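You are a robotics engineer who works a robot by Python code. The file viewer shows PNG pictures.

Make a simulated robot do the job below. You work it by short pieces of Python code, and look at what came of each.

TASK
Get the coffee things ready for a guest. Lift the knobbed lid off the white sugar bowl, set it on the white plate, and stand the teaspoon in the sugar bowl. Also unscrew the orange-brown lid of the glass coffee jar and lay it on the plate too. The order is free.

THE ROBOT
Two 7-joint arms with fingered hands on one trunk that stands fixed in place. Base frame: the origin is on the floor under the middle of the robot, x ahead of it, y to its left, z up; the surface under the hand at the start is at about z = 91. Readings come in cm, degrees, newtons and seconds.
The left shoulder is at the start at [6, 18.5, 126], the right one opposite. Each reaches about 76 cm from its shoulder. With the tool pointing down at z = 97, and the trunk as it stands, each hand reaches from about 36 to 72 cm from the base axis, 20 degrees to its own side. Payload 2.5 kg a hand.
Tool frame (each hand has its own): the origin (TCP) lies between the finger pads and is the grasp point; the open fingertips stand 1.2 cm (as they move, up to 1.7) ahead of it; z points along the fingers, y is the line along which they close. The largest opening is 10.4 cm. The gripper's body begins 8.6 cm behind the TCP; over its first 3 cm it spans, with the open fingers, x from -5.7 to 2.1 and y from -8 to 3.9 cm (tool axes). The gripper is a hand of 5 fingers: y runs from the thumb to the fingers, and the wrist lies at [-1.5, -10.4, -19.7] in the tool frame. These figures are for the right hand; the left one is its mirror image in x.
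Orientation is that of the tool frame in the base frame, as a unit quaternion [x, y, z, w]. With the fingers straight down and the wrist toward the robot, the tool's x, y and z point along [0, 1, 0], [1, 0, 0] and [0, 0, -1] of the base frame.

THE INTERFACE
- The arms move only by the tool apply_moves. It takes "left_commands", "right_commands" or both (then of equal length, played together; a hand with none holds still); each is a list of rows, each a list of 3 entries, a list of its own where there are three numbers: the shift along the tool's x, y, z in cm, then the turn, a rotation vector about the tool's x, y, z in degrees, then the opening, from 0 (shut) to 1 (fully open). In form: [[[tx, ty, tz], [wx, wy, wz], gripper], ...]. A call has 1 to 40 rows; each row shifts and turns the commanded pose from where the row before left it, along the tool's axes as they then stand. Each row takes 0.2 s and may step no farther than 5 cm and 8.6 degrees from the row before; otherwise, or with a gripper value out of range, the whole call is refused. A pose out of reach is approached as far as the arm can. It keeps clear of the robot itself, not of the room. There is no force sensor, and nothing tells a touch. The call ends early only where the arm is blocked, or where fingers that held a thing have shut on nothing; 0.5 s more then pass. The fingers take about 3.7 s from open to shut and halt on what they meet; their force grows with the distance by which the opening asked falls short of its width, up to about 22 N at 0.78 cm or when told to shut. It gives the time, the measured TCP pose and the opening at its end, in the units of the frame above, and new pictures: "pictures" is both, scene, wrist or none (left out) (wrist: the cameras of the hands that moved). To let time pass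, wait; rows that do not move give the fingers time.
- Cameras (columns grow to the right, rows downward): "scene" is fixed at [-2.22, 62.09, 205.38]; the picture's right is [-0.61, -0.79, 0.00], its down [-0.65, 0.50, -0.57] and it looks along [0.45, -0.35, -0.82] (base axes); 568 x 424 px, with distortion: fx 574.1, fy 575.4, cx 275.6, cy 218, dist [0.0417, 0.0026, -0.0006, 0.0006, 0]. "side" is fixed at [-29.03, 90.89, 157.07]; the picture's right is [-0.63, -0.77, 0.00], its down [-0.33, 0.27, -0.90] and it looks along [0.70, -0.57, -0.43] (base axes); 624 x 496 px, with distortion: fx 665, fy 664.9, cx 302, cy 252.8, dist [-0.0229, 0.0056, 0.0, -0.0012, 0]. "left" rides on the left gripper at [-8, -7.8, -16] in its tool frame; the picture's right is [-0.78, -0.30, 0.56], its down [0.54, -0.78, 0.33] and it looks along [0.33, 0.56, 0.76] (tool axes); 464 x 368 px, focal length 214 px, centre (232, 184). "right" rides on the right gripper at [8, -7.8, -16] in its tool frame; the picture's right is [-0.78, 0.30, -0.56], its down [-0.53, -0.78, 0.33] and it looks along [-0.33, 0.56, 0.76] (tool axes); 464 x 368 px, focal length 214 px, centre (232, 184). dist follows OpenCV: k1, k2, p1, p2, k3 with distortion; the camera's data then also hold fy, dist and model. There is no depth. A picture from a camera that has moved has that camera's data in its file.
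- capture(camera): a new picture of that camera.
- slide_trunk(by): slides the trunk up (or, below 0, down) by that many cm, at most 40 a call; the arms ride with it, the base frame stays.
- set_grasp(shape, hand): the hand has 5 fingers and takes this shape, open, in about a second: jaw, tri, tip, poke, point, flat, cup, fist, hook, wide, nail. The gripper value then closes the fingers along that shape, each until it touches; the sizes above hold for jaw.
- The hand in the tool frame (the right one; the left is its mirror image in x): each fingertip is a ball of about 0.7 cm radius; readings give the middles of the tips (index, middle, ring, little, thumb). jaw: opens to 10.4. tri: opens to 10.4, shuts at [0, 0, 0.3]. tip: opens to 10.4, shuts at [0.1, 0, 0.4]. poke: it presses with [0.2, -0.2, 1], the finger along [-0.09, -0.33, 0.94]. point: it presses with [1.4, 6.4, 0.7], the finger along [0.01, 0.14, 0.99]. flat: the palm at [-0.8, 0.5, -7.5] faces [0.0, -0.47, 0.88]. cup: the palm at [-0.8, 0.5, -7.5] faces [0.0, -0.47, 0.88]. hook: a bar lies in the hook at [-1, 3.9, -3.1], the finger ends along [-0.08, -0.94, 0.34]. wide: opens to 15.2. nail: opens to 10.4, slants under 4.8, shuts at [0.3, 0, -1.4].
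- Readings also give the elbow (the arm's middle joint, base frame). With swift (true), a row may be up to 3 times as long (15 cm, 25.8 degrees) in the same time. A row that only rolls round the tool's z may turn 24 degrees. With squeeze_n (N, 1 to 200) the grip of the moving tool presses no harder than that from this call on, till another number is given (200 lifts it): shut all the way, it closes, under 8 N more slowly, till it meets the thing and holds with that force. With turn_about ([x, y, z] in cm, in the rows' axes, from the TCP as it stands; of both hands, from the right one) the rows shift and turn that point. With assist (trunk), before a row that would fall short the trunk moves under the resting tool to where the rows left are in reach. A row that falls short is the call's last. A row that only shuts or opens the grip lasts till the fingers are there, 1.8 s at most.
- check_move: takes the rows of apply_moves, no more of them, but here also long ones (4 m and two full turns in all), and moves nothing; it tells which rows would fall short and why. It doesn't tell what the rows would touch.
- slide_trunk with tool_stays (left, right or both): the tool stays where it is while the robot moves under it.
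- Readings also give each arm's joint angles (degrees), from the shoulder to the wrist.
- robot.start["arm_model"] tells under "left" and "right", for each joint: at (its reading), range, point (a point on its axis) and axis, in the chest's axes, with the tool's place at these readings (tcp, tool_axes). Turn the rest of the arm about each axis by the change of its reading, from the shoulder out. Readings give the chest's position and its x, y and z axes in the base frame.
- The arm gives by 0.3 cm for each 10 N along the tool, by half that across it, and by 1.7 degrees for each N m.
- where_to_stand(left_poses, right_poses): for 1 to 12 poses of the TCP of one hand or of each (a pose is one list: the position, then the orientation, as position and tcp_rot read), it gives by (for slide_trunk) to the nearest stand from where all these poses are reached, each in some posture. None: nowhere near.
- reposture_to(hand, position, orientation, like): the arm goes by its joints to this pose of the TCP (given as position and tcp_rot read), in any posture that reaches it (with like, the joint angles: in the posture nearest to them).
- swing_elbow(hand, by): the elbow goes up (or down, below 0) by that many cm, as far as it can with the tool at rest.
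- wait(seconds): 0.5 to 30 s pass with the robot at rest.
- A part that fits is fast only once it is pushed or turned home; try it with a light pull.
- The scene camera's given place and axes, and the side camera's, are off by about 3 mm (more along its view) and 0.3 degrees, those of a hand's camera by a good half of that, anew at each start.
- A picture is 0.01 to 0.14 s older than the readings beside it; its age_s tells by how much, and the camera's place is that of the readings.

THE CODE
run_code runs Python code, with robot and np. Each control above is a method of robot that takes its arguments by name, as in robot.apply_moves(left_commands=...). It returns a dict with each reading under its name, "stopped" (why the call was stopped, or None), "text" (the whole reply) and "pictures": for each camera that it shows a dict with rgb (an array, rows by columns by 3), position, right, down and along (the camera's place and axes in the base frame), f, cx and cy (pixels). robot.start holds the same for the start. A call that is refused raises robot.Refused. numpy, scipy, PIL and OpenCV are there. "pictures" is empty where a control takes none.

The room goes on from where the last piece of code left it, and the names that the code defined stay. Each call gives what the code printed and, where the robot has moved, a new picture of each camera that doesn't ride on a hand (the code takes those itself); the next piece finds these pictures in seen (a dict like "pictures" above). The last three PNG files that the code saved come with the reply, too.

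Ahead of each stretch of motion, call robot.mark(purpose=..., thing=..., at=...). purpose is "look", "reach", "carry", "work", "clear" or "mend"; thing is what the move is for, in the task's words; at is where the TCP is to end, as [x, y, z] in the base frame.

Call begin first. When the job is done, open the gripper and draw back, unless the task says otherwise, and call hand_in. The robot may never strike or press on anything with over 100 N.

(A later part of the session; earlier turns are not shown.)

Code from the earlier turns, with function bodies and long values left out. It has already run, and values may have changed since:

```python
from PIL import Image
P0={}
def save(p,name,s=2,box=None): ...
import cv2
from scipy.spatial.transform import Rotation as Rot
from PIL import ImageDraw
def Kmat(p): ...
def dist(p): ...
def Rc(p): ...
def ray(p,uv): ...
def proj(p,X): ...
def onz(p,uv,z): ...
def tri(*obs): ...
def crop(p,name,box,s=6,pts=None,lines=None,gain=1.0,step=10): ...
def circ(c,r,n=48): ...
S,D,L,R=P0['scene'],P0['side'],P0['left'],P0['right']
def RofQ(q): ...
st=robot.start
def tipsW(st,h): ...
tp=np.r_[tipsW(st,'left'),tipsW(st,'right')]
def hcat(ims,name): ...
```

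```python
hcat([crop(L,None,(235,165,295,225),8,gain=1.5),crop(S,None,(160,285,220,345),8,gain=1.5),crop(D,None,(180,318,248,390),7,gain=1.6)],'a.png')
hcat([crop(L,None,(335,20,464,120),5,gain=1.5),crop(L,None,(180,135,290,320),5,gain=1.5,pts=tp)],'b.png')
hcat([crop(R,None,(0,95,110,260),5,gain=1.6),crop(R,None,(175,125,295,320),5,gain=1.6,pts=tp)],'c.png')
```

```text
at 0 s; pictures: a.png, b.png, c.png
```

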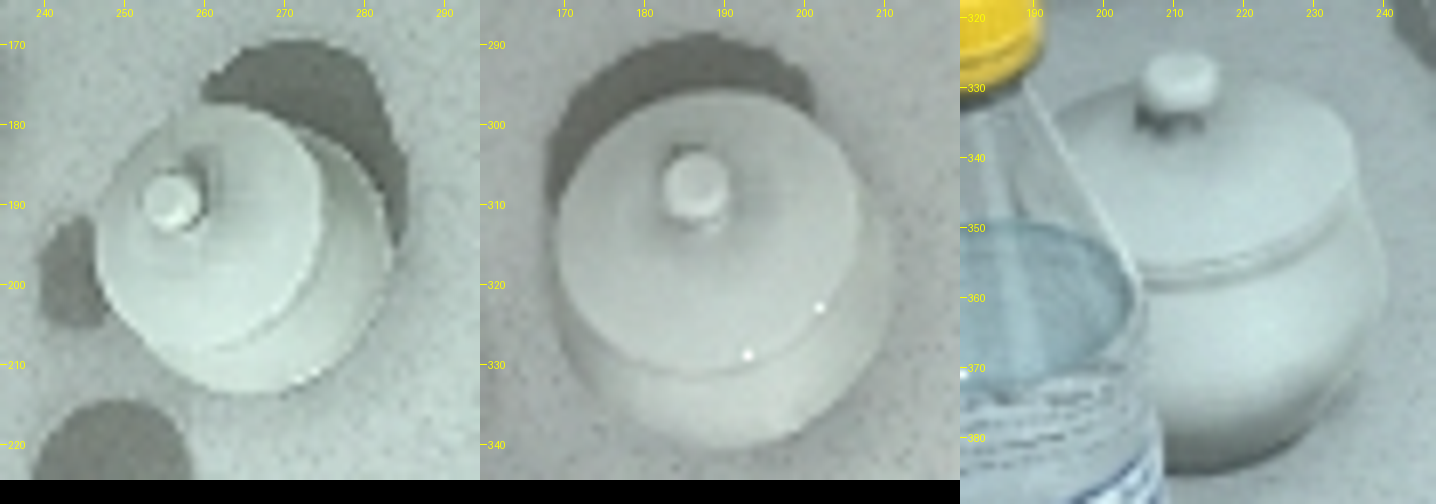

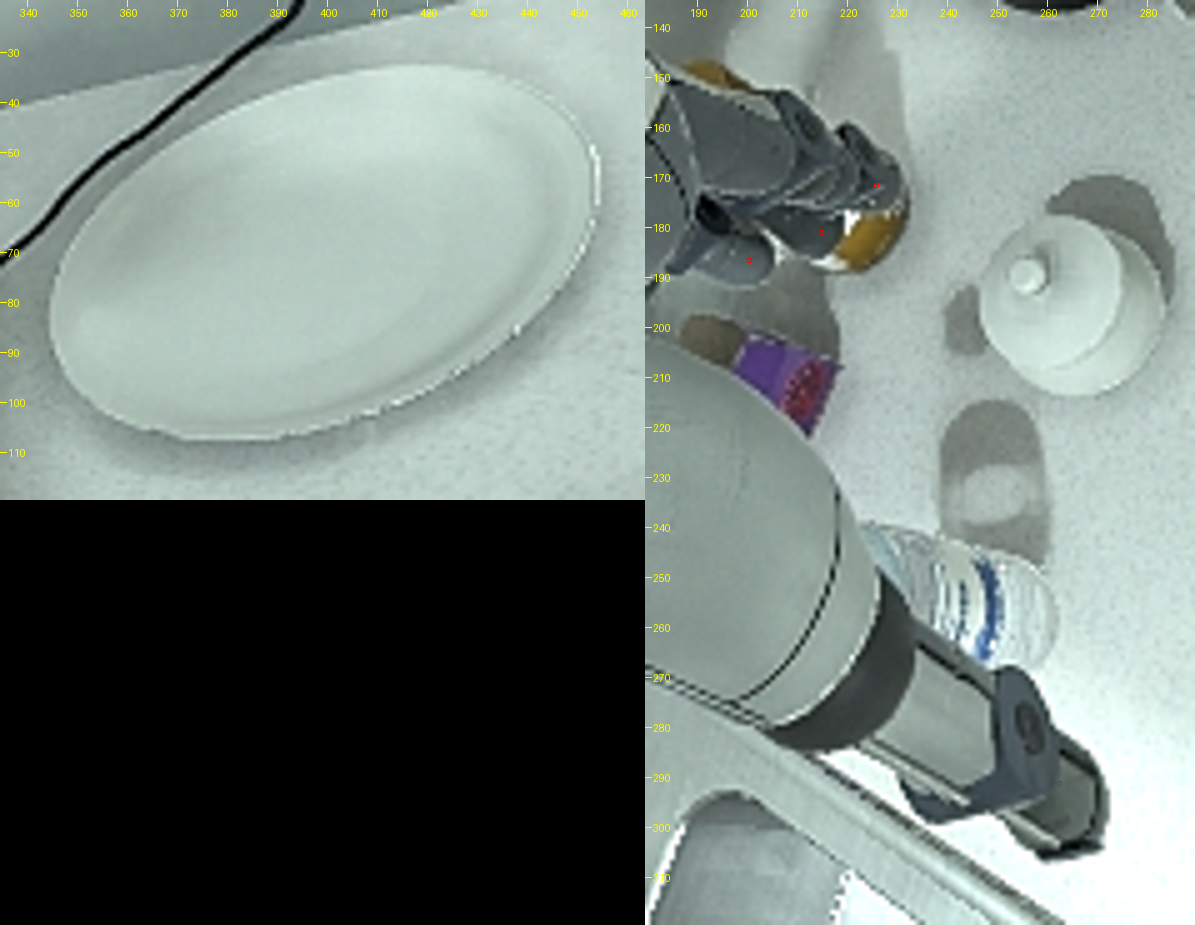

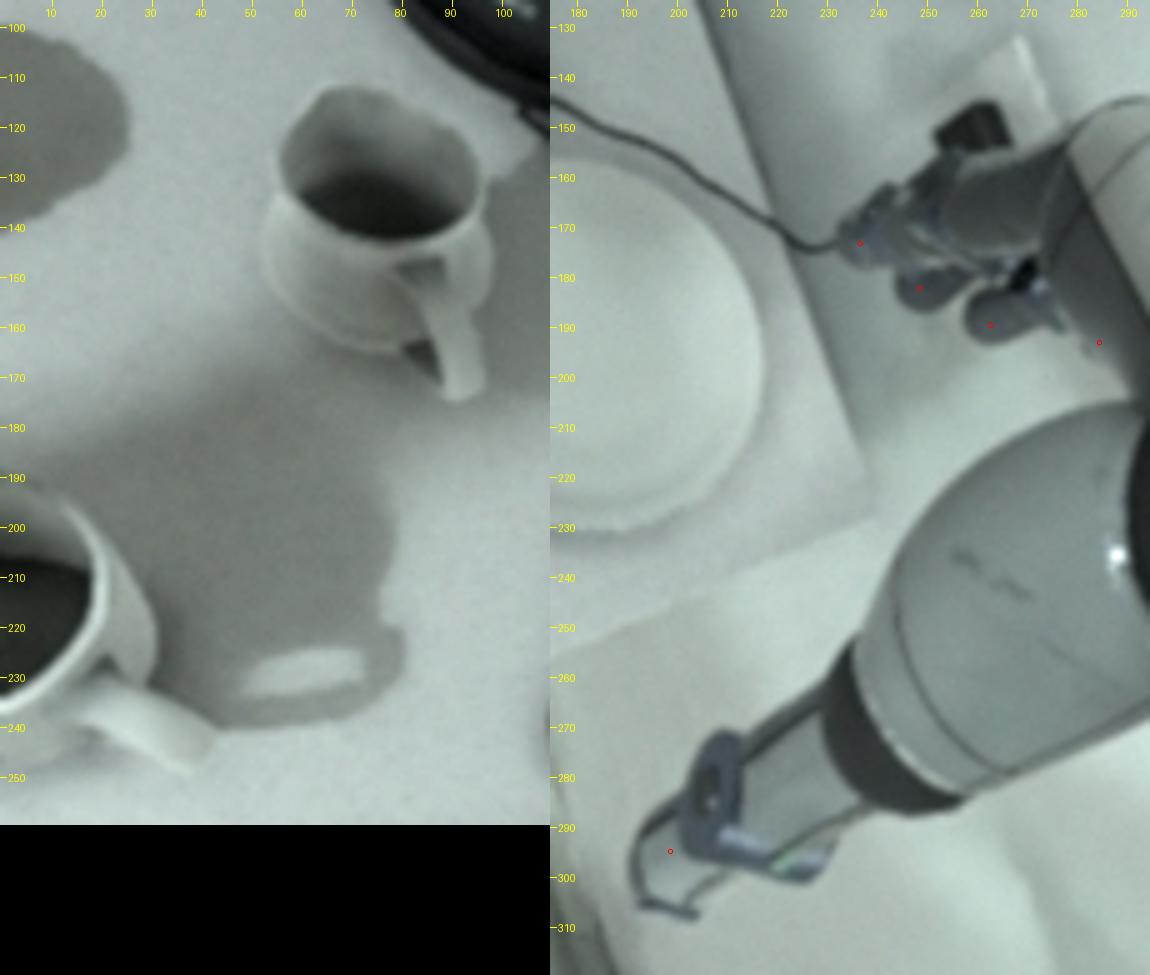

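```python
from scipy.optimize import least_squares
for k,p in P0.items(): p['name']=k
CN=['scene','side','left','right']
COR={k:np.zeros(6) for k in CN}
def cor(p,c=None):
    c=COR[p['name']] if c is None else c
    q=dict(p); R0=Rc(p); R1=Rot.from_rotvec(np.radians(c[3:])).as_matrix()@R0
    q['right'],q['down'],q['along']=R1; q['position']=np.array(p['position'])+R0.T@c[:3]; return q
def px(box,s,pts,xoff=0): return [((x-xoff)/s+box[0]-.5,y/s+box[1]-.5) for x,y in pts]
tl,tr=tipsW(st,'left'),tipsW(st,'right')
KNOWN=[(D,tl[4],(340.7,211.2)),(D,tl[0],(284.7,185.3)),(D,tl[1],(274.2,188.3)),(D,tl[2],(264.0,188.3)),(D,tl[3],(254.8,177)),(D,tr[4],(440.2,142.7)),
 (S,tr[0],(335.7,137.2)),(S,tr[4],(383,174.3)),(S,tl[3],(210.0,276.3))]
PTS={'knob':[(S,(186.3,307.7)),(D,(210.8,329.2)),(L,(256,189.5))],
 'spoonend':[(S,(274.6,248.6)),(L,(354.6,129.1)),(R,(117.7,186.6))],
 'spoontip':[(S,(331.3,265.5)),(L,(428.2,141.8)),(R,(116.3,250.2))],
 'label':[(D,(110,346.5)),(S,(109.3,308.7))],
 'boxc':[(D,(91,352)),(S,(94.5,331.5))]}
CIRC={'plate':([60,5,93,9.5],[(S,px((195,70),4,[(266,515),(290,445),(350,403),(425,390),(510,408),(570,460),(590,525),(565,595),(500,637),(430,647),(345,628),(285,575)])),
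  (D,px((230,230),4,[(272,172),(300,128),(370,95),(455,84),(540,93),(300,218),(380,252),(470,261),(550,255)])),
  (L,px((335,20),5,[(49,320),(85,225),(180,138),(300,83),(420,64),(530,85),(600,175),(560,290),(450,378),(340,423),(220,440),(100,408)])),
  (R,px((80,140),6,[(383,290),(420,185),(500,118),(590,100),(700,130),(790,220),(826,340),(795,455),(720,525),(630,547),(520,522),(420,425)]))]),
 'glass':([26,41,102,3.7],[(D,px((230,230),4,[(270,608),(300,560),(378,537),(455,557),(491,610),(460,655),(385,673),(305,655)])),
  (L,px((180,80),4,[(487,772),(510,712),(570,688),(645,718),(682,795),(660,860),(598,883),(520,850)])),
  (S,px((0,0),2.5,[(628,942),(642,908),(680,893),(640,978),(680,997)]))]),
 'mug':([38,29,101,4],[(D,px((230,230),4,[(297,374),(325,338),(395,325),(465,340),(496,378),(465,412),(400,424),(325,410)])),
  (L,px((180,80),4,[(565,460),(595,403),(665,377),(730,395),(760,450),(735,510),(665,539),(595,520)]))]),
 'slid':([50,44.7,98,3.8],[(L,px((235,165),8,[(96,250),(125,165),(215,104),(290,130),(323,200),(295,295),(205,348),(125,322)])),
  (S,px((160,285),8,[(557,235),(600,135),(715,89),(815,125),(859,220),(820,325),(705,378),(600,340)],480)),
  (D,px((180,318),7,[(1080,97),(1280,88),(1335,120),(1356,170),(1320,235),(1250,268),(1170,277)],960))]),
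 'jlidtop':([63,56,106,3.2],[(D,px((60,255),8,[(134,172),(170,118),(250,85),(330,76),(410,88),(455,128),(420,180),(350,207),(260,219),(180,210)])),
  (S,px((70,245),8,[(950,92),(972,150),(955,215),(895,262)],680))]),
 'jlidbot':([63,56,103.5,3.2],[(D,px((60,255),8,[(158,312),(200,331),(270,338),(350,327),(420,300),(465,265)])),
  (S,px((70,245),8,[(1003,200),(993,250),(950,303),(900,329),(865,334)],680))]),
}
def bundle(KNOWN,PTS,CIRC,verbose=True):
    pn=list(PTS);cn=list(CIRC)
    x0=np.r_[np.concatenate([COR[k] for k in CN]),np.concatenate([tri(*PTS[k])[0] for k in pn]),np.concatenate([CIRC[k][0] for k in cn])]
    sig={'scene':[.3,.3,.5,.3,.3,.3],'side':[.3,.3,.5,.3,.3,.3],'left':[.12,.12,.2,.18,.18,.18],'right':[.12,.12,.2,.18,.18,.18]}
    def f(x,rep=False):
        C={k:x[6*i:6*i+6] for i,k in enumerate(CN)};r=[C[k]/sig[k] for k in CN];cache={}
        def cc(p):
            if id(p) not in cache: cache[id(p)]=cor(p,C[p['name']])
            return cache[id(p)]
        for p,X,uv in KNOWN: r.append((proj(cc(p),X)[0]-uv)/1.2)
        o=24
        for k in pn:
            X=x[o:o+3];o+=3;e=[(proj(cc(p),X)[0]-uv) for p,uv in PTS[k]];r+= [a/0.6 for a in e]
            if rep: print(k,X.round(2),np.round(e,1).tolist())
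        for k in cn:
            c=x[o:o+4];o+=4;ee=[]
            for p,uvs in CIRC[k][1]:
                q=cc(p);P=proj(q,circ(c[:3],c[3],181));A=P[:-1];B=P[1:]-A
                e=[]
                for uv in uvs:
                    i=np.argmin(np.linalg.norm(A+B/2-uv,axis=1));d=np.array(uv)-A[i]
                    e.append((B[i,0]*d[1]-B[i,1]*d[0])/np.linalg.norm(B[i]))
                r.append(np.array(e)/0.9);ee.append(round(float(np.sqrt(np.mean(np.square(e)))),2))
            if rep: print(k,c.round(2),ee)
        return np.concatenate(r)
    s=least_squares(f,x0,diff_step=None,x_scale=1.0)
    for i,k in enumerate(CN): COR[k]=s.x[6*i:6*i+6]; print(k,COR[k].round(2))
    f(s.x,True)
bundle(KNOWN,PTS,CIRC)
Sc,Dc,Lc,Rr=[cor(P0[k]) for k in CN]
# counter height from its front edge and side edge
for z in (90.5,91,91.5):
    print(z,[round(onz(p,uv,z)[:2].sum(),2) for p,uv in [(Sc,(359.5,170)),(Sc,(353,300)),(Dc,(417,340)),(Dc,(430,458)),(Lc,(463,167)),(Lc,(437,305)),(Rr,(142,269.5)),(Rr,(1,327.5))]])
```

```text
scene [ 0.06 -0.18 -0.17 -0.33  0.04 -0.08]
side [0.19 0.18 0.46 0.02 0.01 0.04]
left [ 0.    0.07  0.17  0.12  0.02 -0.14]
right [ 0.02  0.06  0.05  0.15 -0.05  0.04]
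knob [50.15 44.58 99.97] [[-0.1, 0.1], [0.1, -0.0], [-0.0, -0.1]]
spoonend [54.65 18.55 91.22] [[-0.1, 0.2], [0.1, -0.2], [-0.0, -0.0]]
spoontip [42.5  11.54 92.77] [[0.3, -0.4], [-0.2, 0.4], [0.0, -0.1]]
label [62.07 56.76 95.65] [[0.3, 0.0], [-0.4, -0.0]]
boxc [57.42 61.58 99.07] [[0.2, 0.0], [-0.3, -0.0]]
plate [61.4   4.98 92.94  9.99] [0.31, 0.51, 0.16, 0.39]
glass [ 28.19  39.67 100.26   3.91] [0.25, 0.25, 0.26]
mug [ 38.95  29.45 100.61   3.94] [0.38, 0.4]
slid [50.12 44.62 97.52  3.99] [0.45, 0.51, 0.76]
jlidtop [ 65.7   55.87 107.55   3.16] [0.19, 0.26]
jlidbot [ 69.21  55.22 100.35   3.8 ] [3.86, 1.07]
90.5 [np.float64(46.64), np.float64(46.38), np.float64(46.57), np.float64(46.33), np.float64(46.25), np.float64(46.27), np.float64(46.1), np.float64(46.22)]
91 [np.float64(46.7), np.float64(46.43), np.float64(46.68), np.float64(46.45), np.float64(46.34), np.float64(46.36), np.float64(46.15), np.float64(46.27)]
91.5 [np.float64(46.76), np.float64(46.49), np.float64(46.8), np.float64(46.56), np.float64(46.44), np.float64(46.46), np.float64(46.2), np.float64(46.31)]
at 0 s; pictures: none, as the robot has not moved
```

```python
CIRC['jlidbot']=([65.7,55.9,105,3.2],CIRC['jlidbot'][1])
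CIRC['jlidtop']=([65.7,55.9,107.5,3.2],CIRC['jlidtop'][1])
bundle(KNOWN,PTS,CIRC)
Sc,Dc,Lc,Rr=[cor(P0[k]) for k in CN]
for z in (90.5,91,91.5):
    print(z,[round(float(np.diff(onz(p,uv,z)[:2])[0]),2) for p,uv in [(Sc,(210,147.8)),(Sc,(340,160.5)),(Dc,(235,244.5)),(Dc,(360,250)),(Lc,(336,40.5)),(Lc,(420,21.3)),(Rr,(210,140)),(Rr,(230,196))]])
J0=np.array([65.7,55.87])
def rz(p,uv,c):
    # closest approach of the ray to a vertical axis: radius and height
    o,d=ray(p,uv);t=((c-o[:2])@d[:2])/(d[:2]@d[:2]);X=o+t*d;return round(float(np.cross(d[:2]/np.linalg.norm(d[:2]),X[:2]-c)),2),round(float(X[2]),2)
print([rz(Dc,uv,J0) for uv in px((60,255),8,[(134,175),(155,305),(150,355),(130,410),(140,490),(160,540),(180,600),(186,680),(190,740)])])
print([rz(Dc,uv,J0) for uv in px((60,255),8,[(457,130),(473,245),(500,315),(525,370),(540,440),(540,510),(548,580),(565,650),(577,760),(565,810)])])
B0=np.array([50.12,44.6])
print([rz(Dc,uv,B0) for uv in px((180,318),7,[(1141,80),(1220,80),(1356,160),(1365,205),(1383,250),(1387,290),(1375,335),(1340,390)],960)])
prof=[(91,3.3),(92,3.8),(94,3.9),(97,3.55),(101,3.9),(102.5,3.9),(105,3.2),(107.55,3.16)]
ls=[circ([*J0,z],r) for z,r in prof]
hcat([crop(Dc,None,(60,255,145,375),7,gain=1.6,lines=ls),crop(Sc,None,(70,245,140,360),7,gain=1.6,lines=ls),crop(Lc,None,(175,135,240,200),7,gain=1.6,lines=ls)],'a.png')
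for n,p,uv,z in [('box',Dc,(63,348),99),('box',Dc,(16,399),99),('box',Dc,(50,404),99),('box',Dc,(91,352),99),('box',Dc,(61,450),91),('box',Dc,(102,392),91),('box',Sc,(107.5,345),91),('box',Lc,(218,208),91),('box',Sc,(82,409),91)]: print(n,onz(p,uv,z).round(1))
print('bottle',tri((Sc,(156,360)),(Dc,(178,311.5))))
print('kettle knob',tri((Sc,(150,156)),(Dc,(177,184)),(Lc,(223,59))))
print('kettle spout',tri((Sc,(131,183)),(Dc,(150,208)),(Lc,(211,87))))
print('jug',tri((Rr,(75,128)),(Dc,(264,279.5)),(Lc,(299,128.5))))
print('shelf corner', tri((Sc,(183,14)),(Dc,(224,30))))
```

```text
scene [ 0.09 -0.19 -0.25 -0.32  0.06 -0.04]
side [ 0.12  0.14  0.59  0.04 -0.04  0.07]
left [-0.    0.08  0.15  0.13  0.01 -0.13]
right [ 0.02  0.06  0.05  0.15 -0.05  0.04]
knob [ 50.09  44.57 100.01] [[0.0, 0.1], [-0.0, -0.0], [0.0, -0.0]]
spoonend [54.66 18.54 91.19] [[-0.1, 0.2], [0.1, -0.2], [-0.0, -0.0]]
spoontip [42.49 11.53 92.76] [[0.3, -0.4], [-0.2, 0.4], [0.0, -0.0]]
label [61.98 56.76 95.7 ] [[0.1, 0.0], [-0.1, -0.0]]
boxc [57.32 61.57 99.12] [[-0.0, -0.0], [0.0, -0.0]]
plate [61.39  4.97 92.94  9.98] [0.29, 0.54, 0.15, 0.39]
glass [ 28.16  39.67 100.31   3.91] [0.26, 0.26, 0.29]
mug [ 38.91  29.45 100.64   3.93] [0.38, 0.4]
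slid [50.07 44.63 97.55  3.99] [0.47, 0.48, 0.72]
jlidtop [ 65.65  55.85 107.54   3.13] [0.16, 0.22]
jlidbot [ 65.71  55.89 104.99   3.3 ] [0.11, 0.22]
90.5 [-78.23, -78.15, -79.18, -79.14, -78.63, -78.4, -78.65, -78.53]
91 [-77.61, -77.53, -77.68, -77.65, -77.81, -77.58, -78.1, -77.98]
91.5 [-76.99, -76.91, -76.19, -76.15, -76.99, -76.76, -77.55, -77.43]
[(3.09, 107.45), (3.09, 104.49), (3.34, 103.39), (3.9, 102.23), (3.97, 100.35), (3.74, 99.1), (3.55, 97.61), (3.7, 95.68), (3.82, 94.22)]
[(-3.2, 107.41), (-3.21, 104.76), (-3.56, 103.07), (-3.91, 101.72), (-4.03, 100.02), (-3.84, 98.34), (-3.82, 96.61), (-3.98, 94.84), (-3.93, 92.04), (-3.54, 90.82)]
[(0.81, 100.14), (-0.97, 99.96), (-3.95, 97.61), (-4.11, 96.37), (-4.47, 95.1), (-4.52, 93.98), (-4.19, 92.73), (-3.31, 91.2)]
box [61.3 64.4 99. ]
box [53.1 74.3 99. ]
box [49.1 71.  99. ]
box [57.5 61.5 99. ]
box [48.8 70.9 91. ]
box [57.6 60.8 91. ]
box [57.4 60.8 91. ]
box [57.4 61.3 91. ]
box [48.6 71.  91. ]
bottle (array([ 38.75,  55.87, 112.71]), [0.02, 0.02])
kettle knob (array([ 77.01,  34.08, 114.52]), [0.1, 0.08, 0.12])
kettle spout (array([ 75.54,  40.43, 111.9 ]), [0.27, 0.21, 0.13])
jug (array([ 56.65,  29.19, 101.21]), [0.14, 0.09, 0.18])
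shelf corner (array([ 80.27,  19.83, 140.71]), [0.06, 0.06])
at 0 s; pictures: a.png
```

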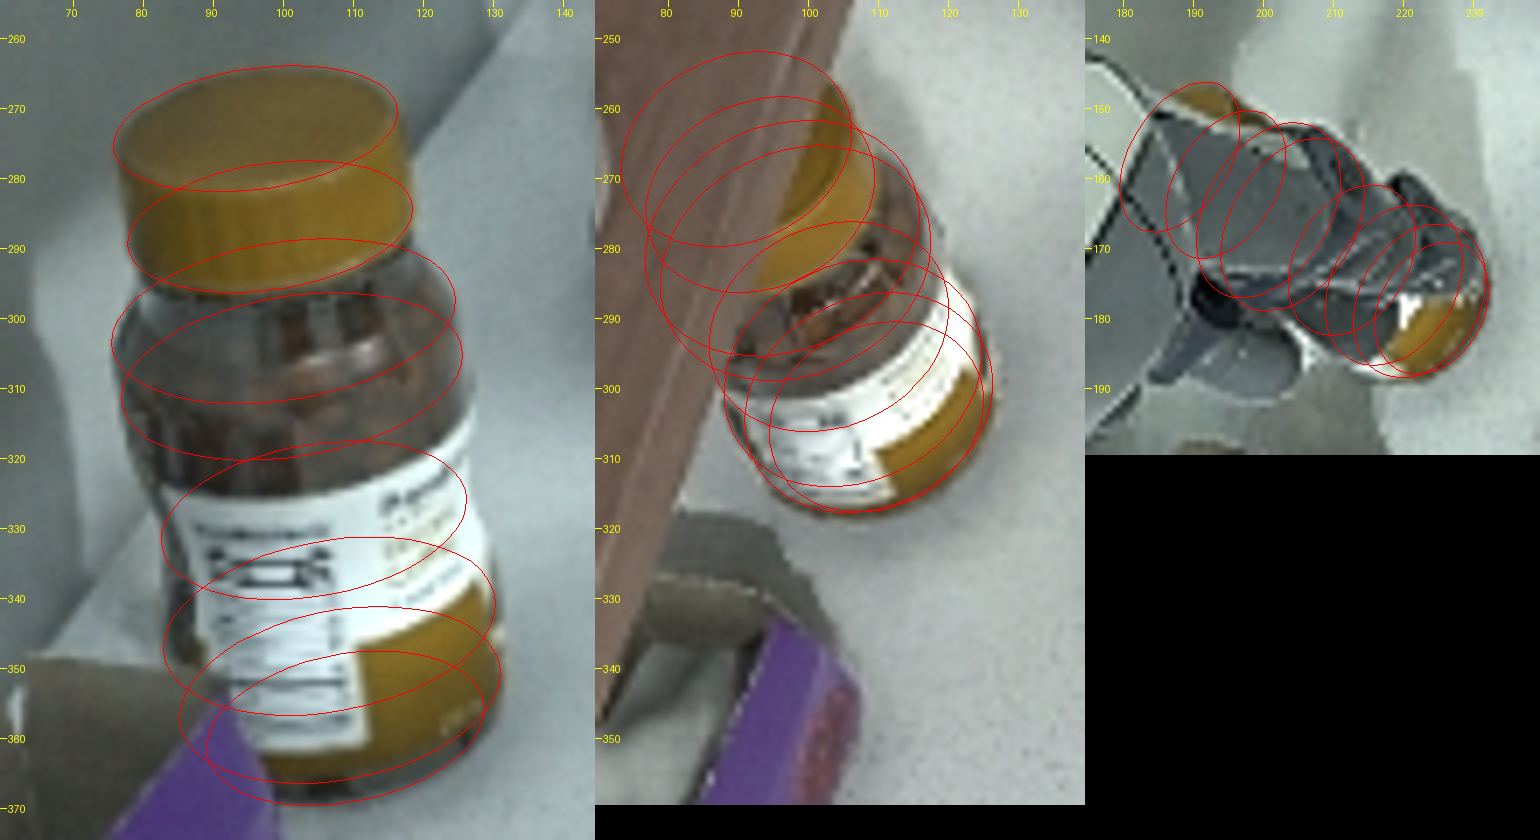

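```python
from scipy.spatial.transform import Slerp
AM=st['arm_model']
def fk(h,q,zc=126.0):
    m=AM[h];Rm=np.eye(3);t=np.zeros(3);pts=[];axs=[]
    for i in range(7):
        p=np.array(m['point'][i]);a=np.array(m['axis'][i]);a=a/np.linalg.norm(a)
        pts.append(Rm@p+t);axs.append(Rm@a)
        Ri=Rot.from_rotvec(a*np.radians(q[i]-m['at'][i])).as_matrix()
        t=t+Rm@(p-Ri@p);Rm=Rm@Ri
    o=np.array([0,0,zc])
    return Rm@np.array(m['tcp'])+t+o,Rm@np.array(m['tool_axes']).T,np.array(pts)+o,np.array(axs)
def down(yaw):
    a=np.radians(yaw);y=np.array([np.cos(a),np.sin(a),0]);z=np.array([0,0,-1.]);return np.c_[np.cross(y,z),y,z]
def sideL(yaw,pitch):
    a,p=np.radians([yaw,pitch]);z=np.array([np.cos(a)*np.cos(p),np.sin(a)*np.cos(p),-np.sin(p)]);y=np.array([-np.sin(a),np.cos(a),0]);return np.c_[np.cross(y,z),y,z]
def wrist(h,p,Rm): return np.array(p)+Rm@np.array([1.5 if h=='left' else -1.5,-10.45,-19.72])
CMD={h:[np.array(st[h+'_position'],float),RofQ(st[h+'_tcp_rot']),1.0] for h in('left','right')}
def torows(start,poses):
    p,Rm=start[0],start[1];rows=[]
    for p1,R1,g in poses:
        rows.append([(Rm.T@(np.array(p1)-p)).tolist(),np.degrees(Rot.from_matrix(Rm.T@R1).as_rotvec()).tolist(),float(np.clip(g,0,1))]);p,Rm=np.array(p1,float),R1
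    return rows
def chk(left=None,right=None,full=False):
    kw={}
    if left: kw['left_commands']=torows(CMD['left'],left)
    if right: kw['right_commands']=torows(CMD['right'],right)
    try: r=robot.check_move(**kw)
    except robot.Refused as e: return 'REFUSED '+str(e)
    return r if full else r['text']
print(chk(left=[([50.1,44.6,106],down(20),.4),([50.1,44.6,100.1],down(20),.4),([50.1,44.6,108],down(20),.4),([61.4,8.8,106],down(-20),.4),([61.4,8.8,95],down(-20),.4)],full=True))
for dz in (0,4,7,10):
  for yaw in (10,18,25):
    Rm=sideL(yaw,26);p=np.array([65.7,55.87,98.5+dz]);w=wrist('left',p,Rm)
    print(dz,yaw,w.round(1),np.linalg.norm(w-[6,18.5,126]).round(1),chk(left=[(p-Rm[:,2]*8+[0,0,8],Rm,1),(p-Rm[:,2]*6,Rm,1),(p,Rm,1)]))
# plug and cord
def onwall(p,uv,off=0):
    o,d=ray(p,uv);n=np.array([1,-1,0.]);return (o+d*((77.6-off*1.414-o@n)/(d@n))).round(1)
print('socket',onwall(Sc,(299,102)),onwall(Dc,(336,181)),'plug',tri((Sc,(298,107)),(Rr,(259,150))),'cord',tri((Sc,(296.5,151)),(Dc,(335,245)),(Rr,(227,174.5))))
```

```text
{'stopped': None, 'text': 'every row is in reach\nleft fingertips at the last pose, as now bent (base frame): [[66.5, 6.3, 94.6], [67.2, 7.9, 94.5], [67.9, 9.4, 94.9], [68.1, 10.9, 96.8], [55.8, 10.9, 94.7]]', 'every row is in reach': '', 'left fingertips at the last pose, as now bent (base frame)': [[66.5, 6.3, 94.6], [67.2, 7.9, 94.5], [67.9, 9.4, 94.9], [68.1, 10.9, 96.8], [55.8, 10.9, 94.7]], 'pictures': {}}
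0 10 [ 49.4  42.4 105.8] 53.5 every row is in reach
left fingertips at the last pose, as now bent (base frame): [[65.2, 61.7, 98.9], [64.5, 61.7, 97.3], [63.4, 61.6, 96.0], [61.1, 60.9, 95.5], [66.8, 50.1, 98.4]]
0 18 [ 51.4  40.3 105.8] 54.3 left hand would fall short: row 3 (row 3: the arm is stretched; short by 0.8 cm and 0.0 degrees; the last pose is in reach with the trunk moved by -5.0 cm; with assist the robot looks for a place from which the rows are in reach)
left fingertips at the last pose, as now bent (base frame): [[64.4, 61.6, 98.9], [63.7, 61.5, 97.3], [62.6, 61.2, 96.0], [60.5, 60.2, 95.5], [67.6, 50.4, 98.4]]
0 25 [ 53.5  38.6 105.8] 55.4 left hand would fall short: row 3 (row 3: the arm is stretched; short by 2.0 cm and 0.0 degrees; the last pose is in reach with the trunk moved by -10.0 cm; with assist the robot looks for a place from which the rows are in reach)
left fingertips at the last pose, as now bent (base frame): [[63.7, 61.4, 98.9], [63.0, 61.2, 97.3], [62.0, 60.8, 96.0], [60.0, 59.6, 95.5], [68.3, 50.6, 98.4]]
4 10 [ 49.4  42.4 109.8] 52.1 every row is in reach
left fingertips at the last pose, as now bent (base frame): [[65.2, 61.7, 102.9], [64.5, 61.7, 101.3], [63.4, 61.6, 100.0], [61.1, 60.9, 99.5], [66.8, 50.1, 102.4]]
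4 18 [ 51.4  40.3 109.8] 52.9 every row is in reach
left fingertips at the last pose, as now bent (base frame): [[64.4, 61.6, 102.9], [63.7, 61.5, 101.3], [62.6, 61.2, 100.0], [60.5, 60.2, 99.5], [67.6, 50.4, 102.4]]
4 25 [ 53.5  38.6 109.8] 54.0 left hand would fall short: row 3 (row 3: the arm is stretched; short by 0.7 cm and 0.0 degrees; the last pose is in reach with the trunk moved by -5.0 cm; with assist the robot looks for a place from which the rows are in reach)
left fingertips at the last pose, as now bent (base frame): [[63.7, 61.4, 102.9], [63.1, 61.2, 101.3], [62.0, 60.8, 100.0], [60.0, 59.6, 99.5], [68.3, 50.6, 102.4]]
7 10 [ 49.4  42.4 112.8] 51.3 every row is in reach
left fingertips at the last pose, as now bent (base frame): [[65.2, 61.7, 105.9], [64.5, 61.7, 104.3], [63.4, 61.6, 103.0], [61.1, 60.9, 102.5], [66.9, 50.1, 105.4]]
7 18 [ 51.4  40.3 112.8] 52.1 every row is in reach
left fingertips at the last pose, as now bent (base frame): [[64.4, 61.6, 105.9], [63.7, 61.5, 104.3], [62.6, 61.2, 103.0], [60.5, 60.2, 102.5], [67.6, 50.3, 105.4]]
7 25 [ 53.5  38.6 112.8] 53.2 every row is in reach
left fingertips at the last pose, as now bent (base frame): [[63.7, 61.4, 105.9], [63.1, 61.2, 104.3], [62.0, 60.8, 103.0], [60.0, 59.6, 102.5], [68.3, 50.6, 105.4]]
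10 10 [ 49.4  42.4 115.8] 50.6 every row is in reach
left fingertips at the last pose, as now bent (base frame): [[65.2, 61.7, 108.9], [64.5, 61.7, 107.3], [63.4, 61.6, 106.0], [61.1, 60.9, 105.5], [66.9, 50.1, 108.4]]
10 18 [ 51.4  40.3 115.8] 51.4 every row is in reach
left fingertips at the last pose, as now bent (base frame): [[64.4, 61.6, 108.9], [63.7, 61.5, 107.3], [62.6, 61.2, 106.0], [60.5, 60.2, 105.5], [67.6, 50.3, 108.4]]
10 25 [ 53.5  38.6 115.8] 52.5 every row is in reach
left fingertips at the last pose, as now bent (base frame): [[63.7, 61.4, 108.9], [63.1, 61.2, 107.3], [62.0, 60.8, 106.0], [60.0, 59.6, 105.5], [68.3, 50.6, 108.4]]
socket [ 73.9  -3.7 110.2] [ 74.1  -3.5 107.6] plug (array([ 74.11,  -3.6 , 108.61]), [0.05, 0.05]) cord (array([75.37, -4.86, 91.12]), [0.13, 0.03, 0.1])
at 0 s; pictures: scene, side
```

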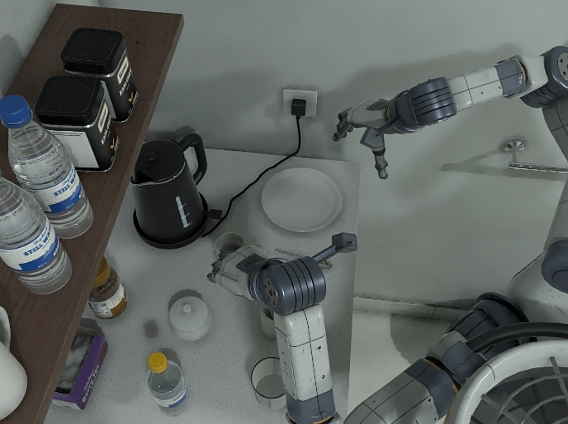

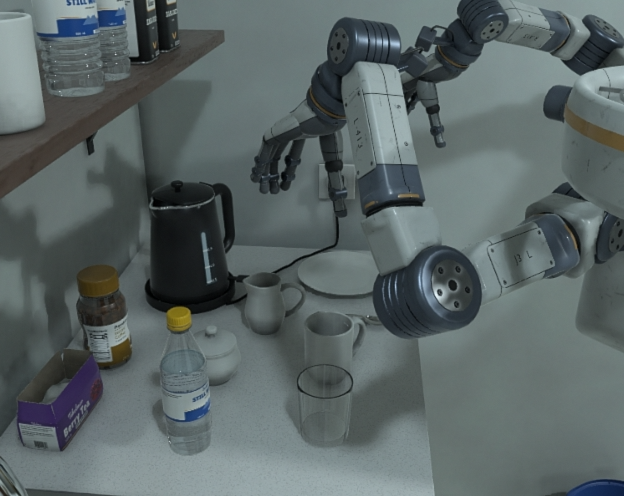

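```python
import re,time
def short(t):
    l=t.split('\n')[0]
    return 'ok' if l.startswith('every') else l[:330]
t0=time.time()
for P in [(42,5,113),(42,5,120),(45,12,120),(38,8,120),(48,8,120),(38,0,120)]:
    a=[([*P[:2],P[2]+4],down(y),1) for y in range(0,-181,-15)]
    print(P,'neg',short(chk(right=a)))
    a=[(P,down(y),1) for y in range(0,301,15)]
    print(P,'pos',short(chk(right=a)))
print(time.time()-t0)
```

```text
(42, 5, 113) neg right hand would fall short: row 7, 8, 9, 10, 11, 12, 13 (row 7: the arm would meet the robot's body; short by 0.1 cm and 5.0 degrees; the last pose is in reach with the trunk moved by 10.0 cm; with assist the robot looks for a place from which the rows are in reach)
(42, 5, 113) pos right hand would fall short: row 6, 7, 8, 9, 10, 11, 12, 13, 14, 15, 16, 17, 18 (row 6: joint 7 at its end (1 is at the shoulder); short by 0.0 cm and 8.0 degrees; another posture of the arm reaches the last pose; with assist the robot looks for a place from which the rows are in reach)
(42, 5, 120) neg right hand would fall short: row 6, 7, 8, 9, 10, 11, 12, 13 (row 6: the arm would meet the robot's body; short by 0.0 cm and 6.0 degrees; the last pose is in reach with the trunk moved by 15.0 cm; with assist the robot looks for a place from which the rows are in reach)
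(42, 5, 120) pos right hand would fall short: row 6, 7, 8, 9, 10, 11, 12, 13, 14, 15, 16, 17, 18, 19, 20 (row 6: joint 7 at its end (1 is at the shoulder); short by 0.0 cm and 8.0 degrees; another posture of the arm reaches the last pose; with assist the robot looks for a place from which the rows are in reach)
(45, 12, 120) neg right hand would fall short: row 4, 5, 6, 7, 8, 9, 10, 11, 12, 13 (row 4: the arm would meet the robot's body; short by 0.0 cm and 12.0 degrees; no clear posture reaches the last pose from here; with assist the robot looks for a place from which the rows are in reach)
(45, 12, 120) pos right hand would fall short: row 6, 7, 8, 9, 10, 11, 12, 13, 14, 15, 16, 17, 18, 19, 20, 21 (row 6: joint 7 at its end (1 is at the shoulder); short by 0.0 cm and 11.0 degrees; no clear posture reaches the last pose from here; it does with the tool turned by [14.0, -4.0, 0.0] degrees about the base axes; with assist the robot lo
(38, 8, 120) neg right hand would fall short: row 6, 7, 8, 9, 10, 11, 12, 13 (row 6: the arm would meet the robot's body; short by 0.0 cm and 17.0 degrees; the last pose is in reach with the trunk moved by 10.0 cm; with assist the robot looks for a place from which the rows are in reach)
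(38, 8, 120) pos right hand would fall short: row 7, 8, 9, 10, 11, 12, 13, 14, 15, 16, 17, 18, 19, 20 (row 7: joint 7 at its end (1 is at the shoulder); short by 0.1 cm and 16.0 degrees; another posture of the arm reaches the last pose; with assist the robot looks for a place from which the rows are in reach)
(48, 8, 120) neg right hand would fall short: row 5, 6, 7, 8, 9, 10, 11, 12, 13 (row 5: the arm would meet the robot's body; short by 0.0 cm and 12.0 degrees; no clear posture reaches the last pose from here; with assist the robot looks for a place from which the rows are in reach)
(48, 8, 120) pos right hand would fall short: row 6, 7, 8, 9, 10, 11, 12, 13, 14, 15, 16, 17, 18, 19, 20, 21 (row 6: joint 7 at its end (1 is at the shoulder); short by 0.1 cm and 17.0 degrees; the last pose is in reach with the trunk moved by 5.0 cm; with assist the robot looks for a place from which the rows are in reach)
(38, 0, 120) neg right hand would fall short: row 8, 9, 10, 11, 12, 13 (row 8: the arm would meet the robot's body; short by 0.1 cm and 7.0 degrees; the last pose is in reach with the trunk moved by 5.0 cm; with assist the robot looks for a place from which the rows are in reach)
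(38, 0, 120) pos right hand would fall short: row 6, 7, 8, 9, 10, 11, 12, 13, 14, 15, 16, 17, 18 (row 6: joint 7 at its end (1 is at the shoulder); short by 0.0 cm and 6.0 degrees; another posture of the arm reaches the last pose; with assist the robot looks for a place from which the rows are in reach)
9.316811561584473
at 0 s; pictures: scene, side
```

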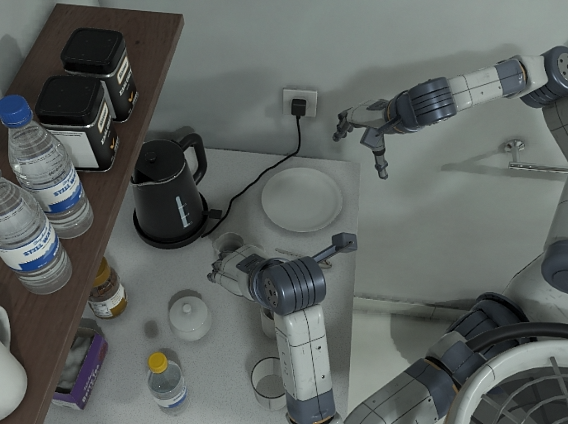

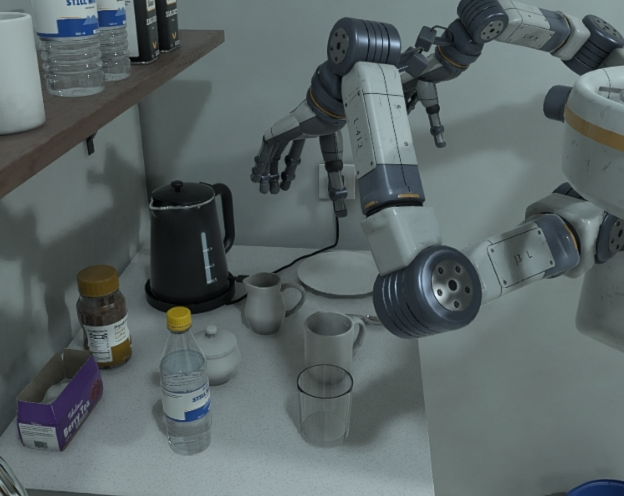

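```python
def firstfail(t):
    m=re.search(r'\(row (\d+): ([^;]*);[^;]*?([\d.]+) cm and ([\d.]+) deg',t)
    return None if not m else (int(m.group(1)),m.group(2),m.group(3),m.group(4))
for P in [(42,5,110),(38,0,113),(38,0,108),(34,0,113),(36,-5,113),(36,-5,118),(40,-5,113),(32,-5,115),(38,5,110),(35,-10,118)]:
    ys=list(range(0,-301,-15))
    f=firstfail(chk(right=[(P,down(y),1) for y in ys]))
    print(P,'neg',f and ys[f[0]-1],f)
print()
def ikloc(h,q0,p,Rm,zc=126.,elb=None,w=0.0):
    lo,hi=np.array(AM[h]['range']).T
    def f(q):
        p1,R1,pts,_=fk(h,q,zc)
        r=[p1-p,20*Rot.from_matrix(Rm.T@R1).as_rotvec(),0.002*(q-q0)]
        if elb is not None: r.append(w*(pts[3]-elb))
        return np.concatenate(r)
    s=least_squares(f,np.clip(q0,lo+1e-3,hi-1e-3),bounds=(lo,hi),max_nfev=60)
    return s.x,np.linalg.norm(s.fun[:6])
for P in [(42,5,117),(38,0,113)]:
    q=np.array(AM['right']['at'])
    for y in range(0,-301,-30):
        q,e=ikloc('right',q,np.array(P),down(y));print(P,y,q.round(0),round(e,2),fk('right',q)[2][3].round(0))
```

```text
(42, 5, 110) neg -120 (9, "the arm would meet the robot's body", '0.1', '17.0')
(38, 0, 113) neg None None
(38, 0, 108) neg None None
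(34, 0, 113) neg None None
(36, -5, 113) neg None None
(36, -5, 118) neg None None
(40, -5, 113) neg None None
(32, -5, 115) neg None None
(38, 5, 110) neg None None
(35, -10, 118) neg None None

(42, 5, 117) 0 [ 112.   13.  -90.  105. -105.   91.  -88.] 0.0 [ 31. -23. 136.]
(42, 5, 117) -30 [114.   1. -92.  93. -98. 106. -63.] 0.0 [ 31. -17. 137.]
(42, 5, 117) -60 [116.  -9. -97.  74. -87. 115. -44.] 0.0 [ 30. -12. 137.]
(42, 5, 117) -90 [ 123.  -22. -118.   51.  -59.  115.  -32.] 0.0 [ 27.  -7. 139.]
(42, 5, 117) -120 [ 124.  -23. -131.   44.  -36.  115.  -11.] 1.9 [ 27.  -7. 139.]
(42, 5, 117) -150 [ 123.  -23. -143.   38.  -13.  115.   12.] 2.44 [ 27.  -7. 138.]
(42, 5, 117) -180 [ 117.  -20. -145.   30.    0.  115.   39.] 1.25 [ 29.  -8. 136.]
(42, 5, 117) -210 [ 122.  -12. -147.   42.   10.  101.   62.] 0.0 [ 29. -12. 138.]
(42, 5, 117) -240 [ 133.   -2. -147.   67.   15.   74.   81.] 0.0 [ 27. -16. 143.]
(42, 5, 117) -270 [ 143.    4. -147.   87.   16.   48.  103.] 0.0 [ 24. -19. 146.]
(42, 5, 117) -300 [ 152.    3. -147.  102.    8.   25.  137.] 0.0 [ 20. -19. 149.]
(38, 0, 113) 0 [ 109.   23.  -92.  124. -108.   92.  -79.] 0.0 [ 30. -27. 134.]
(38, 0, 113) -30 [111.  11. -93. 114. -99. 107. -52.] 0.0 [ 31. -22. 135.]
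(38, 0, 113) -60 [111.   2. -96.  99. -87. 115. -29.] 0.0 [ 31. -18. 136.]
(38, 0, 113) -90 [ 115.   -4. -105.   82.  -69.  115.  -10.] 0.0 [ 30. -15. 137.]
(38, 0, 113) -120 [ 116.   -8. -112.   68.  -51.  115.    7.] 0.0 [ 30. -13. 137.]
(38, 0, 113) -150 [ 113.   -5. -115.   60.  -39.  113.   29.] 0.0 [ 31. -14. 136.]
(38, 0, 113) -180 [ 114.    2. -117.   62.  -27.  103.   53.] 0.0 [ 31. -18. 136.]
(38, 0, 113) -210 [ 118.   12. -121.   74.  -20.   85.   74.] 0.0 [ 30. -22. 138.]
(38, 0, 113) -240 [ 126.   21. -128.   90.  -15.   62.   95.] 0.0 [ 28. -27. 140.]
(38, 0, 113) -270 [ 139.   23. -139.  106.  -10.   37.  116.] 0.0 [ 24. -28. 144.]
(38, 0, 113) -300 [ 152.   17. -147.  120.  -16.   14.  151.] 0.0 [ 20. -25. 148.]
at 0 s; pictures: scene, side
```

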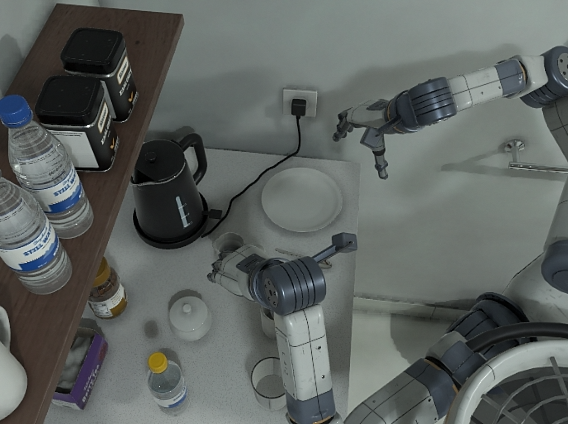

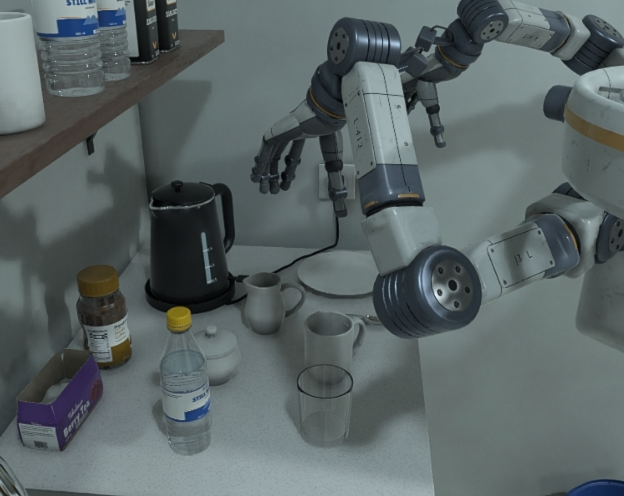

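```python
def spoonR(a,lam):
    a,l=np.radians([a,lam]);A=np.array([np.cos(a),np.sin(a),0]);Z=np.array([0,0,1.])
    x=np.sin(l)*A+np.cos(l)*Z;z=np.cos(l)*A-np.sin(l)*Z;return np.c_[x,np.cross(z,x),z]
dz=np.array([0,0,5.])
for P in [(40,-3,110),(42,-3,110),(44,-5,110),(40,0,110),(42,0,108),(40,-5,112),(38,-6,116),(38,-10,116),(40,-8,116)]:
    ys=list(range(0,-301,-15))
    f=firstfail(chk(right=[(P+dz,down(y),1) for y in ys]+[(P+dz,down(y),1) for y in range(-285,76,30)]))
    print(P,f)
Rw=(np.array([38,-12,118.]),down(0),1)
def chkL(ps): return short(chk(left=[(np.array(p)+dz,Rm,g) for p,Rm,g in ps],right=[Rw]*len(ps)))
for a in (35,50,65):
    print('B',a,chkL([([45,30,115],down(0),1),([52,17,100],down(-60),.3),([52,17,92],down(-60),.3),([52,17,110],down(-60),.3),([52,33,116],spoonR((a+30)/2,60),.3),([53.5,49,112],spoonR(a,28),.3),([53.5,49,101.3],spoonR(a,28),.3)]))
print('A',chkL([([45,30,115],down(0),1),([52,17,104],down(60),.3),([52,17,100],down(120),.3),([52,17,92],down(120),.3),([52,17,110],down(120),.3)]))
for yw in (-50,-65,-80):
    print('jar',yw,chkL([([55,50,110],sideL(12,40),1),([65.7,55.87,98.5],sideL(12,26),1),([62,52,113],sideL(8,26),1),([47,15,113],sideL(yw+25,26),1),([41,-3,102],sideL(yw,26),1)]))
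```

```text
(40, -3, 110) (34, 'joint 7 at its end (1 is at the shoulder)', '0.0', '13.0')
(42, -3, 110) (34, 'joint 7 at its end (1 is at the shoulder)', '0.0', '15.0')
(44, -5, 110) (11, 'joint 3, 6 at its end (1 is at the shoulder)', '0.2', '8.0')
(40, 0, 110) (34, 'joint 7 at its end (1 is at the shoulder)', '0.2', '8.0')
(42, 0, 108) (34, 'joint 7 at its end (1 is at the shoulder)', '0.1', '12.0')
(40, -5, 112) (34, 'joint 7 at its end (1 is at the shoulder)', '0.0', '15.0')
(38, -6, 116) (34, 'joint 7 at its end (1 is at the shoulder)', '0.0', '14.0')
(38, -10, 116) (34, 'joint 7 at its end (1 is at the shoulder)', '0.0', '17.0')
(40, -8, 116) (12, 'joint 3, 6 at its end (1 is at the shoulder)', '0.2', '16.0')
B 35 left hand would fall short: row 3 (row 3: joint 1, 5 at its end (1 is at the shoulder); short by 2.8 cm and 0.0 degrees; another posture of the arm reaches the last pose; with assist the robot looks for a place from which the rows are in reach)
B 50 left hand would fall short: row 3 (row 3: joint 1, 5 at its end (1 is at the shoulder); short by 2.8 cm and 0.0 degrees; another posture of the arm reaches the last pose; with assist the robot looks for a place from which the rows are in reach)
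B 65 left hand would fall short: row 3 (row 3: joint 1, 5 at its end (1 is at the shoulder); short by 2.8 cm and 0.0 degrees; another posture of the arm reaches the last pose; with assist the robot looks for a place from which the rows are in reach)
A left hand would fall short: row 2, 3, 4, 5 (row 2: joint 1, 2 at its end (1 is at the shoulder); short by 2.5 cm and 8.0 degrees; the last pose is in reach with the trunk moved by 15.0 cm; with assist the robot looks for a place from which the rows are in reach)
jar -50 left hand would fall short: row 5 (row 5: joint 4 at its end (1 is at the shoulder); short by 17.8 cm and 20.0 degrees; another posture of the arm reaches the last pose; with assist the robot looks for a place from which the rows are in reach)
jar -65 left hand would fall short: row 5 (row 5: joint 4 at its end (1 is at the shoulder); short by 20.7 cm and 24.0 degrees; another posture of the arm reaches the last pose; with assist the robot looks for a place from which the rows are in reach)
jar -80 ok
at 0 s; pictures: scene, side
```

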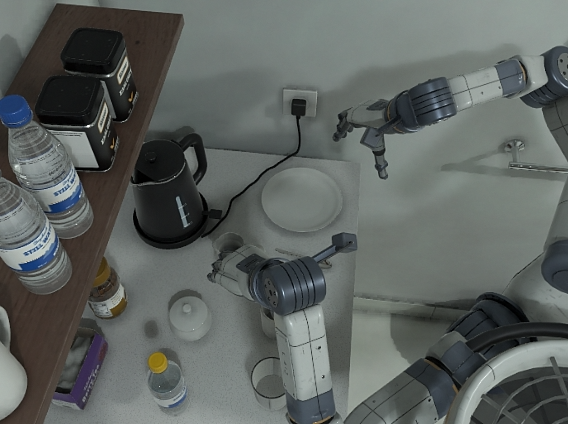

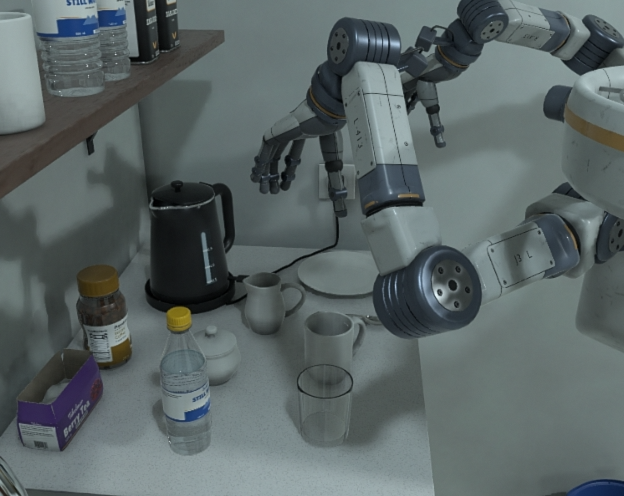

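```python
def swivel(h,q,zc):
    pts=fk(h,q,zc)[2];s,e,w=pts[1],pts[3],pts[5];u=(w-s)/np.linalg.norm(w-s)
    up=np.array([0,0,1.])-u*u[2];up/=np.linalg.norm(up);out=np.cross(up,u)*(1 if h=='left' else -1)
    v=e-s;return np.degrees(np.arctan2(v@up,v@out))
def wrap(a): return (np.array(a)+180)%360-180
def iksw(h,p,Rm,sw,zc,q0=None):
    q0=np.array([70,30,-20,60,0,-60,0.]) if q0 is None else q0
    def f(q):
        p1,R1,pts,_=fk(h,q,zc)
        return np.r_[p1-p,20*Rot.from_matrix(Rm.T@R1).as_rotvec(),0.2*wrap(swivel(h,q,zc)-sw)]
    lo=np.array([-720,-89,-720,3,-720,-179,-720.]);hi=np.array([720,89,720,170,720,179,720.])
    s=least_squares(f,np.clip(q0,lo+.1,hi-.1),bounds=(lo,hi),max_nfev=80);q=wrap(s.x)
    sg=-1 if h=='left' else 1
    if q[5]*sg<0: q[4]+=180;q[6]+=180;q[5]*=-1
    return wrap(q),np.linalg.norm(s.fun)
print(swivel('left',AM['left']['at'],126),swivel('right',AM['right']['at'],126))
keys={'knob':([50.1,44.6,100],down(15)),'plate':([61.4,8.8,95],down(-10)),'jar':([65.7,55.87,98.5],sideL(12,26)),'jarmid':([48,18,113],sideL(-45,26)),'hold-60':([41,-3,102],sideL(-60,26)),'hold-80':([41,-3,102],sideL(-80,26)),
'spB':([52,17,92],down(-60)),'spA':([52,17,92],down(120)),'insB':([53.5,49,101.3],spoonR(50,28))}
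for k,(p,Rm) in keys.items():
    q=None
    for sw in (-70,-40,-10,20,50):
        q,e=iksw('left',np.array(p),Rm,sw,121,q);print(k,sw,q.round(0),round(e,2),fk('left',q,121)[2][3].round(0))
```

```text
-42.912634051708295 14.878184833880344
knob -70 [ 35.  38.  15.  85.  28. -92.  -3.] 0.0 [ 20.  36. 105.]
knob -40 [ 33.  58.  -6.  85.  49. -79.  13.] 0.0 [ 16.  41. 110.]
knob -10 [ 57.  75. -51.  85.  67. -61.  24.] 0.0 [ 14.  44. 117.]
knob 20 [ 131.   72. -146.   85.   85.  -41.   31.] 0.0 [ 14.  44. 126.]
knob 50 [ 143.   53. -180.   85.  112.  -21.   25.] 0.0 [ 17.  40. 133.]
plate -70 [ 51.   5. -22.  68.  16. -78.  10.] 0.0 [ 28.  20. 106.]
plate -40 [ 61.  18. -49.  68.  36. -71.  25.] 0.0 [ 30.  25. 109.]
plate -10 [ 77.  25. -80.  68.  55. -59.  38.] 0.0 [ 31.  28. 116.]
plate 20 [  94.   23. -113.   68.   74.  -43.   48.] 0.0 [ 32.  27. 122.]
plate 50 [ 108.   13. -142.   68.   98.  -26.   50.] 0.0 [ 32.  23. 128.]
jar -70 [ 53.  29.  -3.  33. -35. -35. 134.] 0.0 [ 26.  31. 108.]
jar -40 [ 56.  36. -33.  33. -17. -38. 147.] 0.0 [ 25.  34. 110.]
jar -10 [ 64.  42. -67.  33.   2. -40. 160.] 0.0 [ 26.  35. 112.]
jar 20 [  75.   42. -104.   33.   20.  -38.  173.] 0.0 [ 26.  35. 115.]
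jar 50 [  84.   38. -138.   33.   38.  -34. -174.] 0.0 [ 28.  34. 117.]
jarmid -70 [ 18.  23.   5. 139.  23. -85.  85.] 0.0 [15. 29. 98.]
jarmid -40 [ 18.  51.  -7. 139.  27. -73. 112.] 0.0 [ 13.  39. 105.]
jarmid -10 [ 43.  76. -42. 139.  25. -60. 140.] 0.0 [ 12.  44. 116.]
jarmid 20 [ 148.   69. -156.  139.   15.  -50.  172.] 0.0 [ 13.  43. 129.]
jarmid 50 [ 159.   42. -177.  139.   -1.  -46. -149.] 0.0 [ 15.  37. 139.]
hold-60 -70 [  6.  18. -43. 137. -16. -67. 105.] 0.0 [10. 26. 95.]
hold-60 -40 [ 31.  34. -66. 137. -15. -75. 134.] 0.0 [ 19.  32. 101.]
hold-60 -10 [ 64.  38. -99. 137. -11. -81. 162.] 0.0 [ 26.  33. 111.]
hold-60 20 [  94.   27. -128.  137.   -5.  -85. -170.] 0.0 [ 31.  29. 122.]
hold-60 50 [ 114.    7. -146.  137.    3.  -86. -141.] 0.0 [ 31.  20. 130.]
hold-80 -70 [  4.  18. -23. 132.  26. -57.  71.] 0.0 [10. 26. 95.]
hold-80 -40 [ 21.  40. -45. 132.  16. -47. 104.] 0.0 [ 15.  35. 101.]
hold-80 -10 [ 56.  52. -84. 132.  -1. -43. 143.] 0.0 [ 21.  39. 111.]
hold-80 20 [  95.   44. -127.  132.  -17.  -48. -178.] 0.0 [ 26.  36. 122.]
hold-80 50 [ 116.   23. -153.  132.  -26.  -58. -146.] 0.0 [ 29.  28. 131.]
spB -70 [ 39.  19.  -7.  77.  52. -92. -50.] 0.0 [ 24.  27. 102.]
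spB -40 [ 47.  36. -35.  77.  75. -75. -41.] 0.0 [ 23.  34. 107.]
spB -10 [ 66.  48. -72.  77.  97. -56. -40.] 0.0 [ 24.  37. 114.]
spB 20 [  93.   46. -116.   77.  127.  -39.  -49.] 0.0 [ 26.  37. 121.]
spB 50 [ 111.   34. -151.   77.  175.  -30.  -79.] 0.0 [ 28.  33. 127.]
spA -70 [  65.   -6.  -25.   32.   -8. -121.  129.] 0.0 [ 31.  15. 111.]
spA -40 [  70.    0.  -53.   32.   26. -120.  139.] 0.0 [ 32.  17. 113.]
spA -10 [  77.    3.  -83.   32.   58. -114.  146.] 0.0 [ 32.  18. 115.]
spA 20 [  85.    2. -112.   32.   87. -106.  149.] 0.0 [ 33.  18. 118.]
spA 50 [  92.   -3. -141.   32.  116.  -98.  147.] 0.0 [ 33.  16. 120.]
insB -70 [ 16.  31.  26.  95.  38. -55. -86.] 0.0 [ 14.  33. 100.]
insB -40 [  6.  52.  11.  95.  43. -41. -63.] 0.0 [ 10.  40. 105.]
insB -10 [  6.  73.  -9.  95.  36. -26. -31.] 0.0 [  9.  44. 113.]
insB 20 [ 124.   82. -147.   95.    1.  -18.   27.] 0.0 [ 11.  45. 122.]
insB 50 [141.  61. 176.  95. -35. -26.  87.] 0.0 [ 16.  42. 130.]
at 0 s; pictures: none, as the robot has not moved
```

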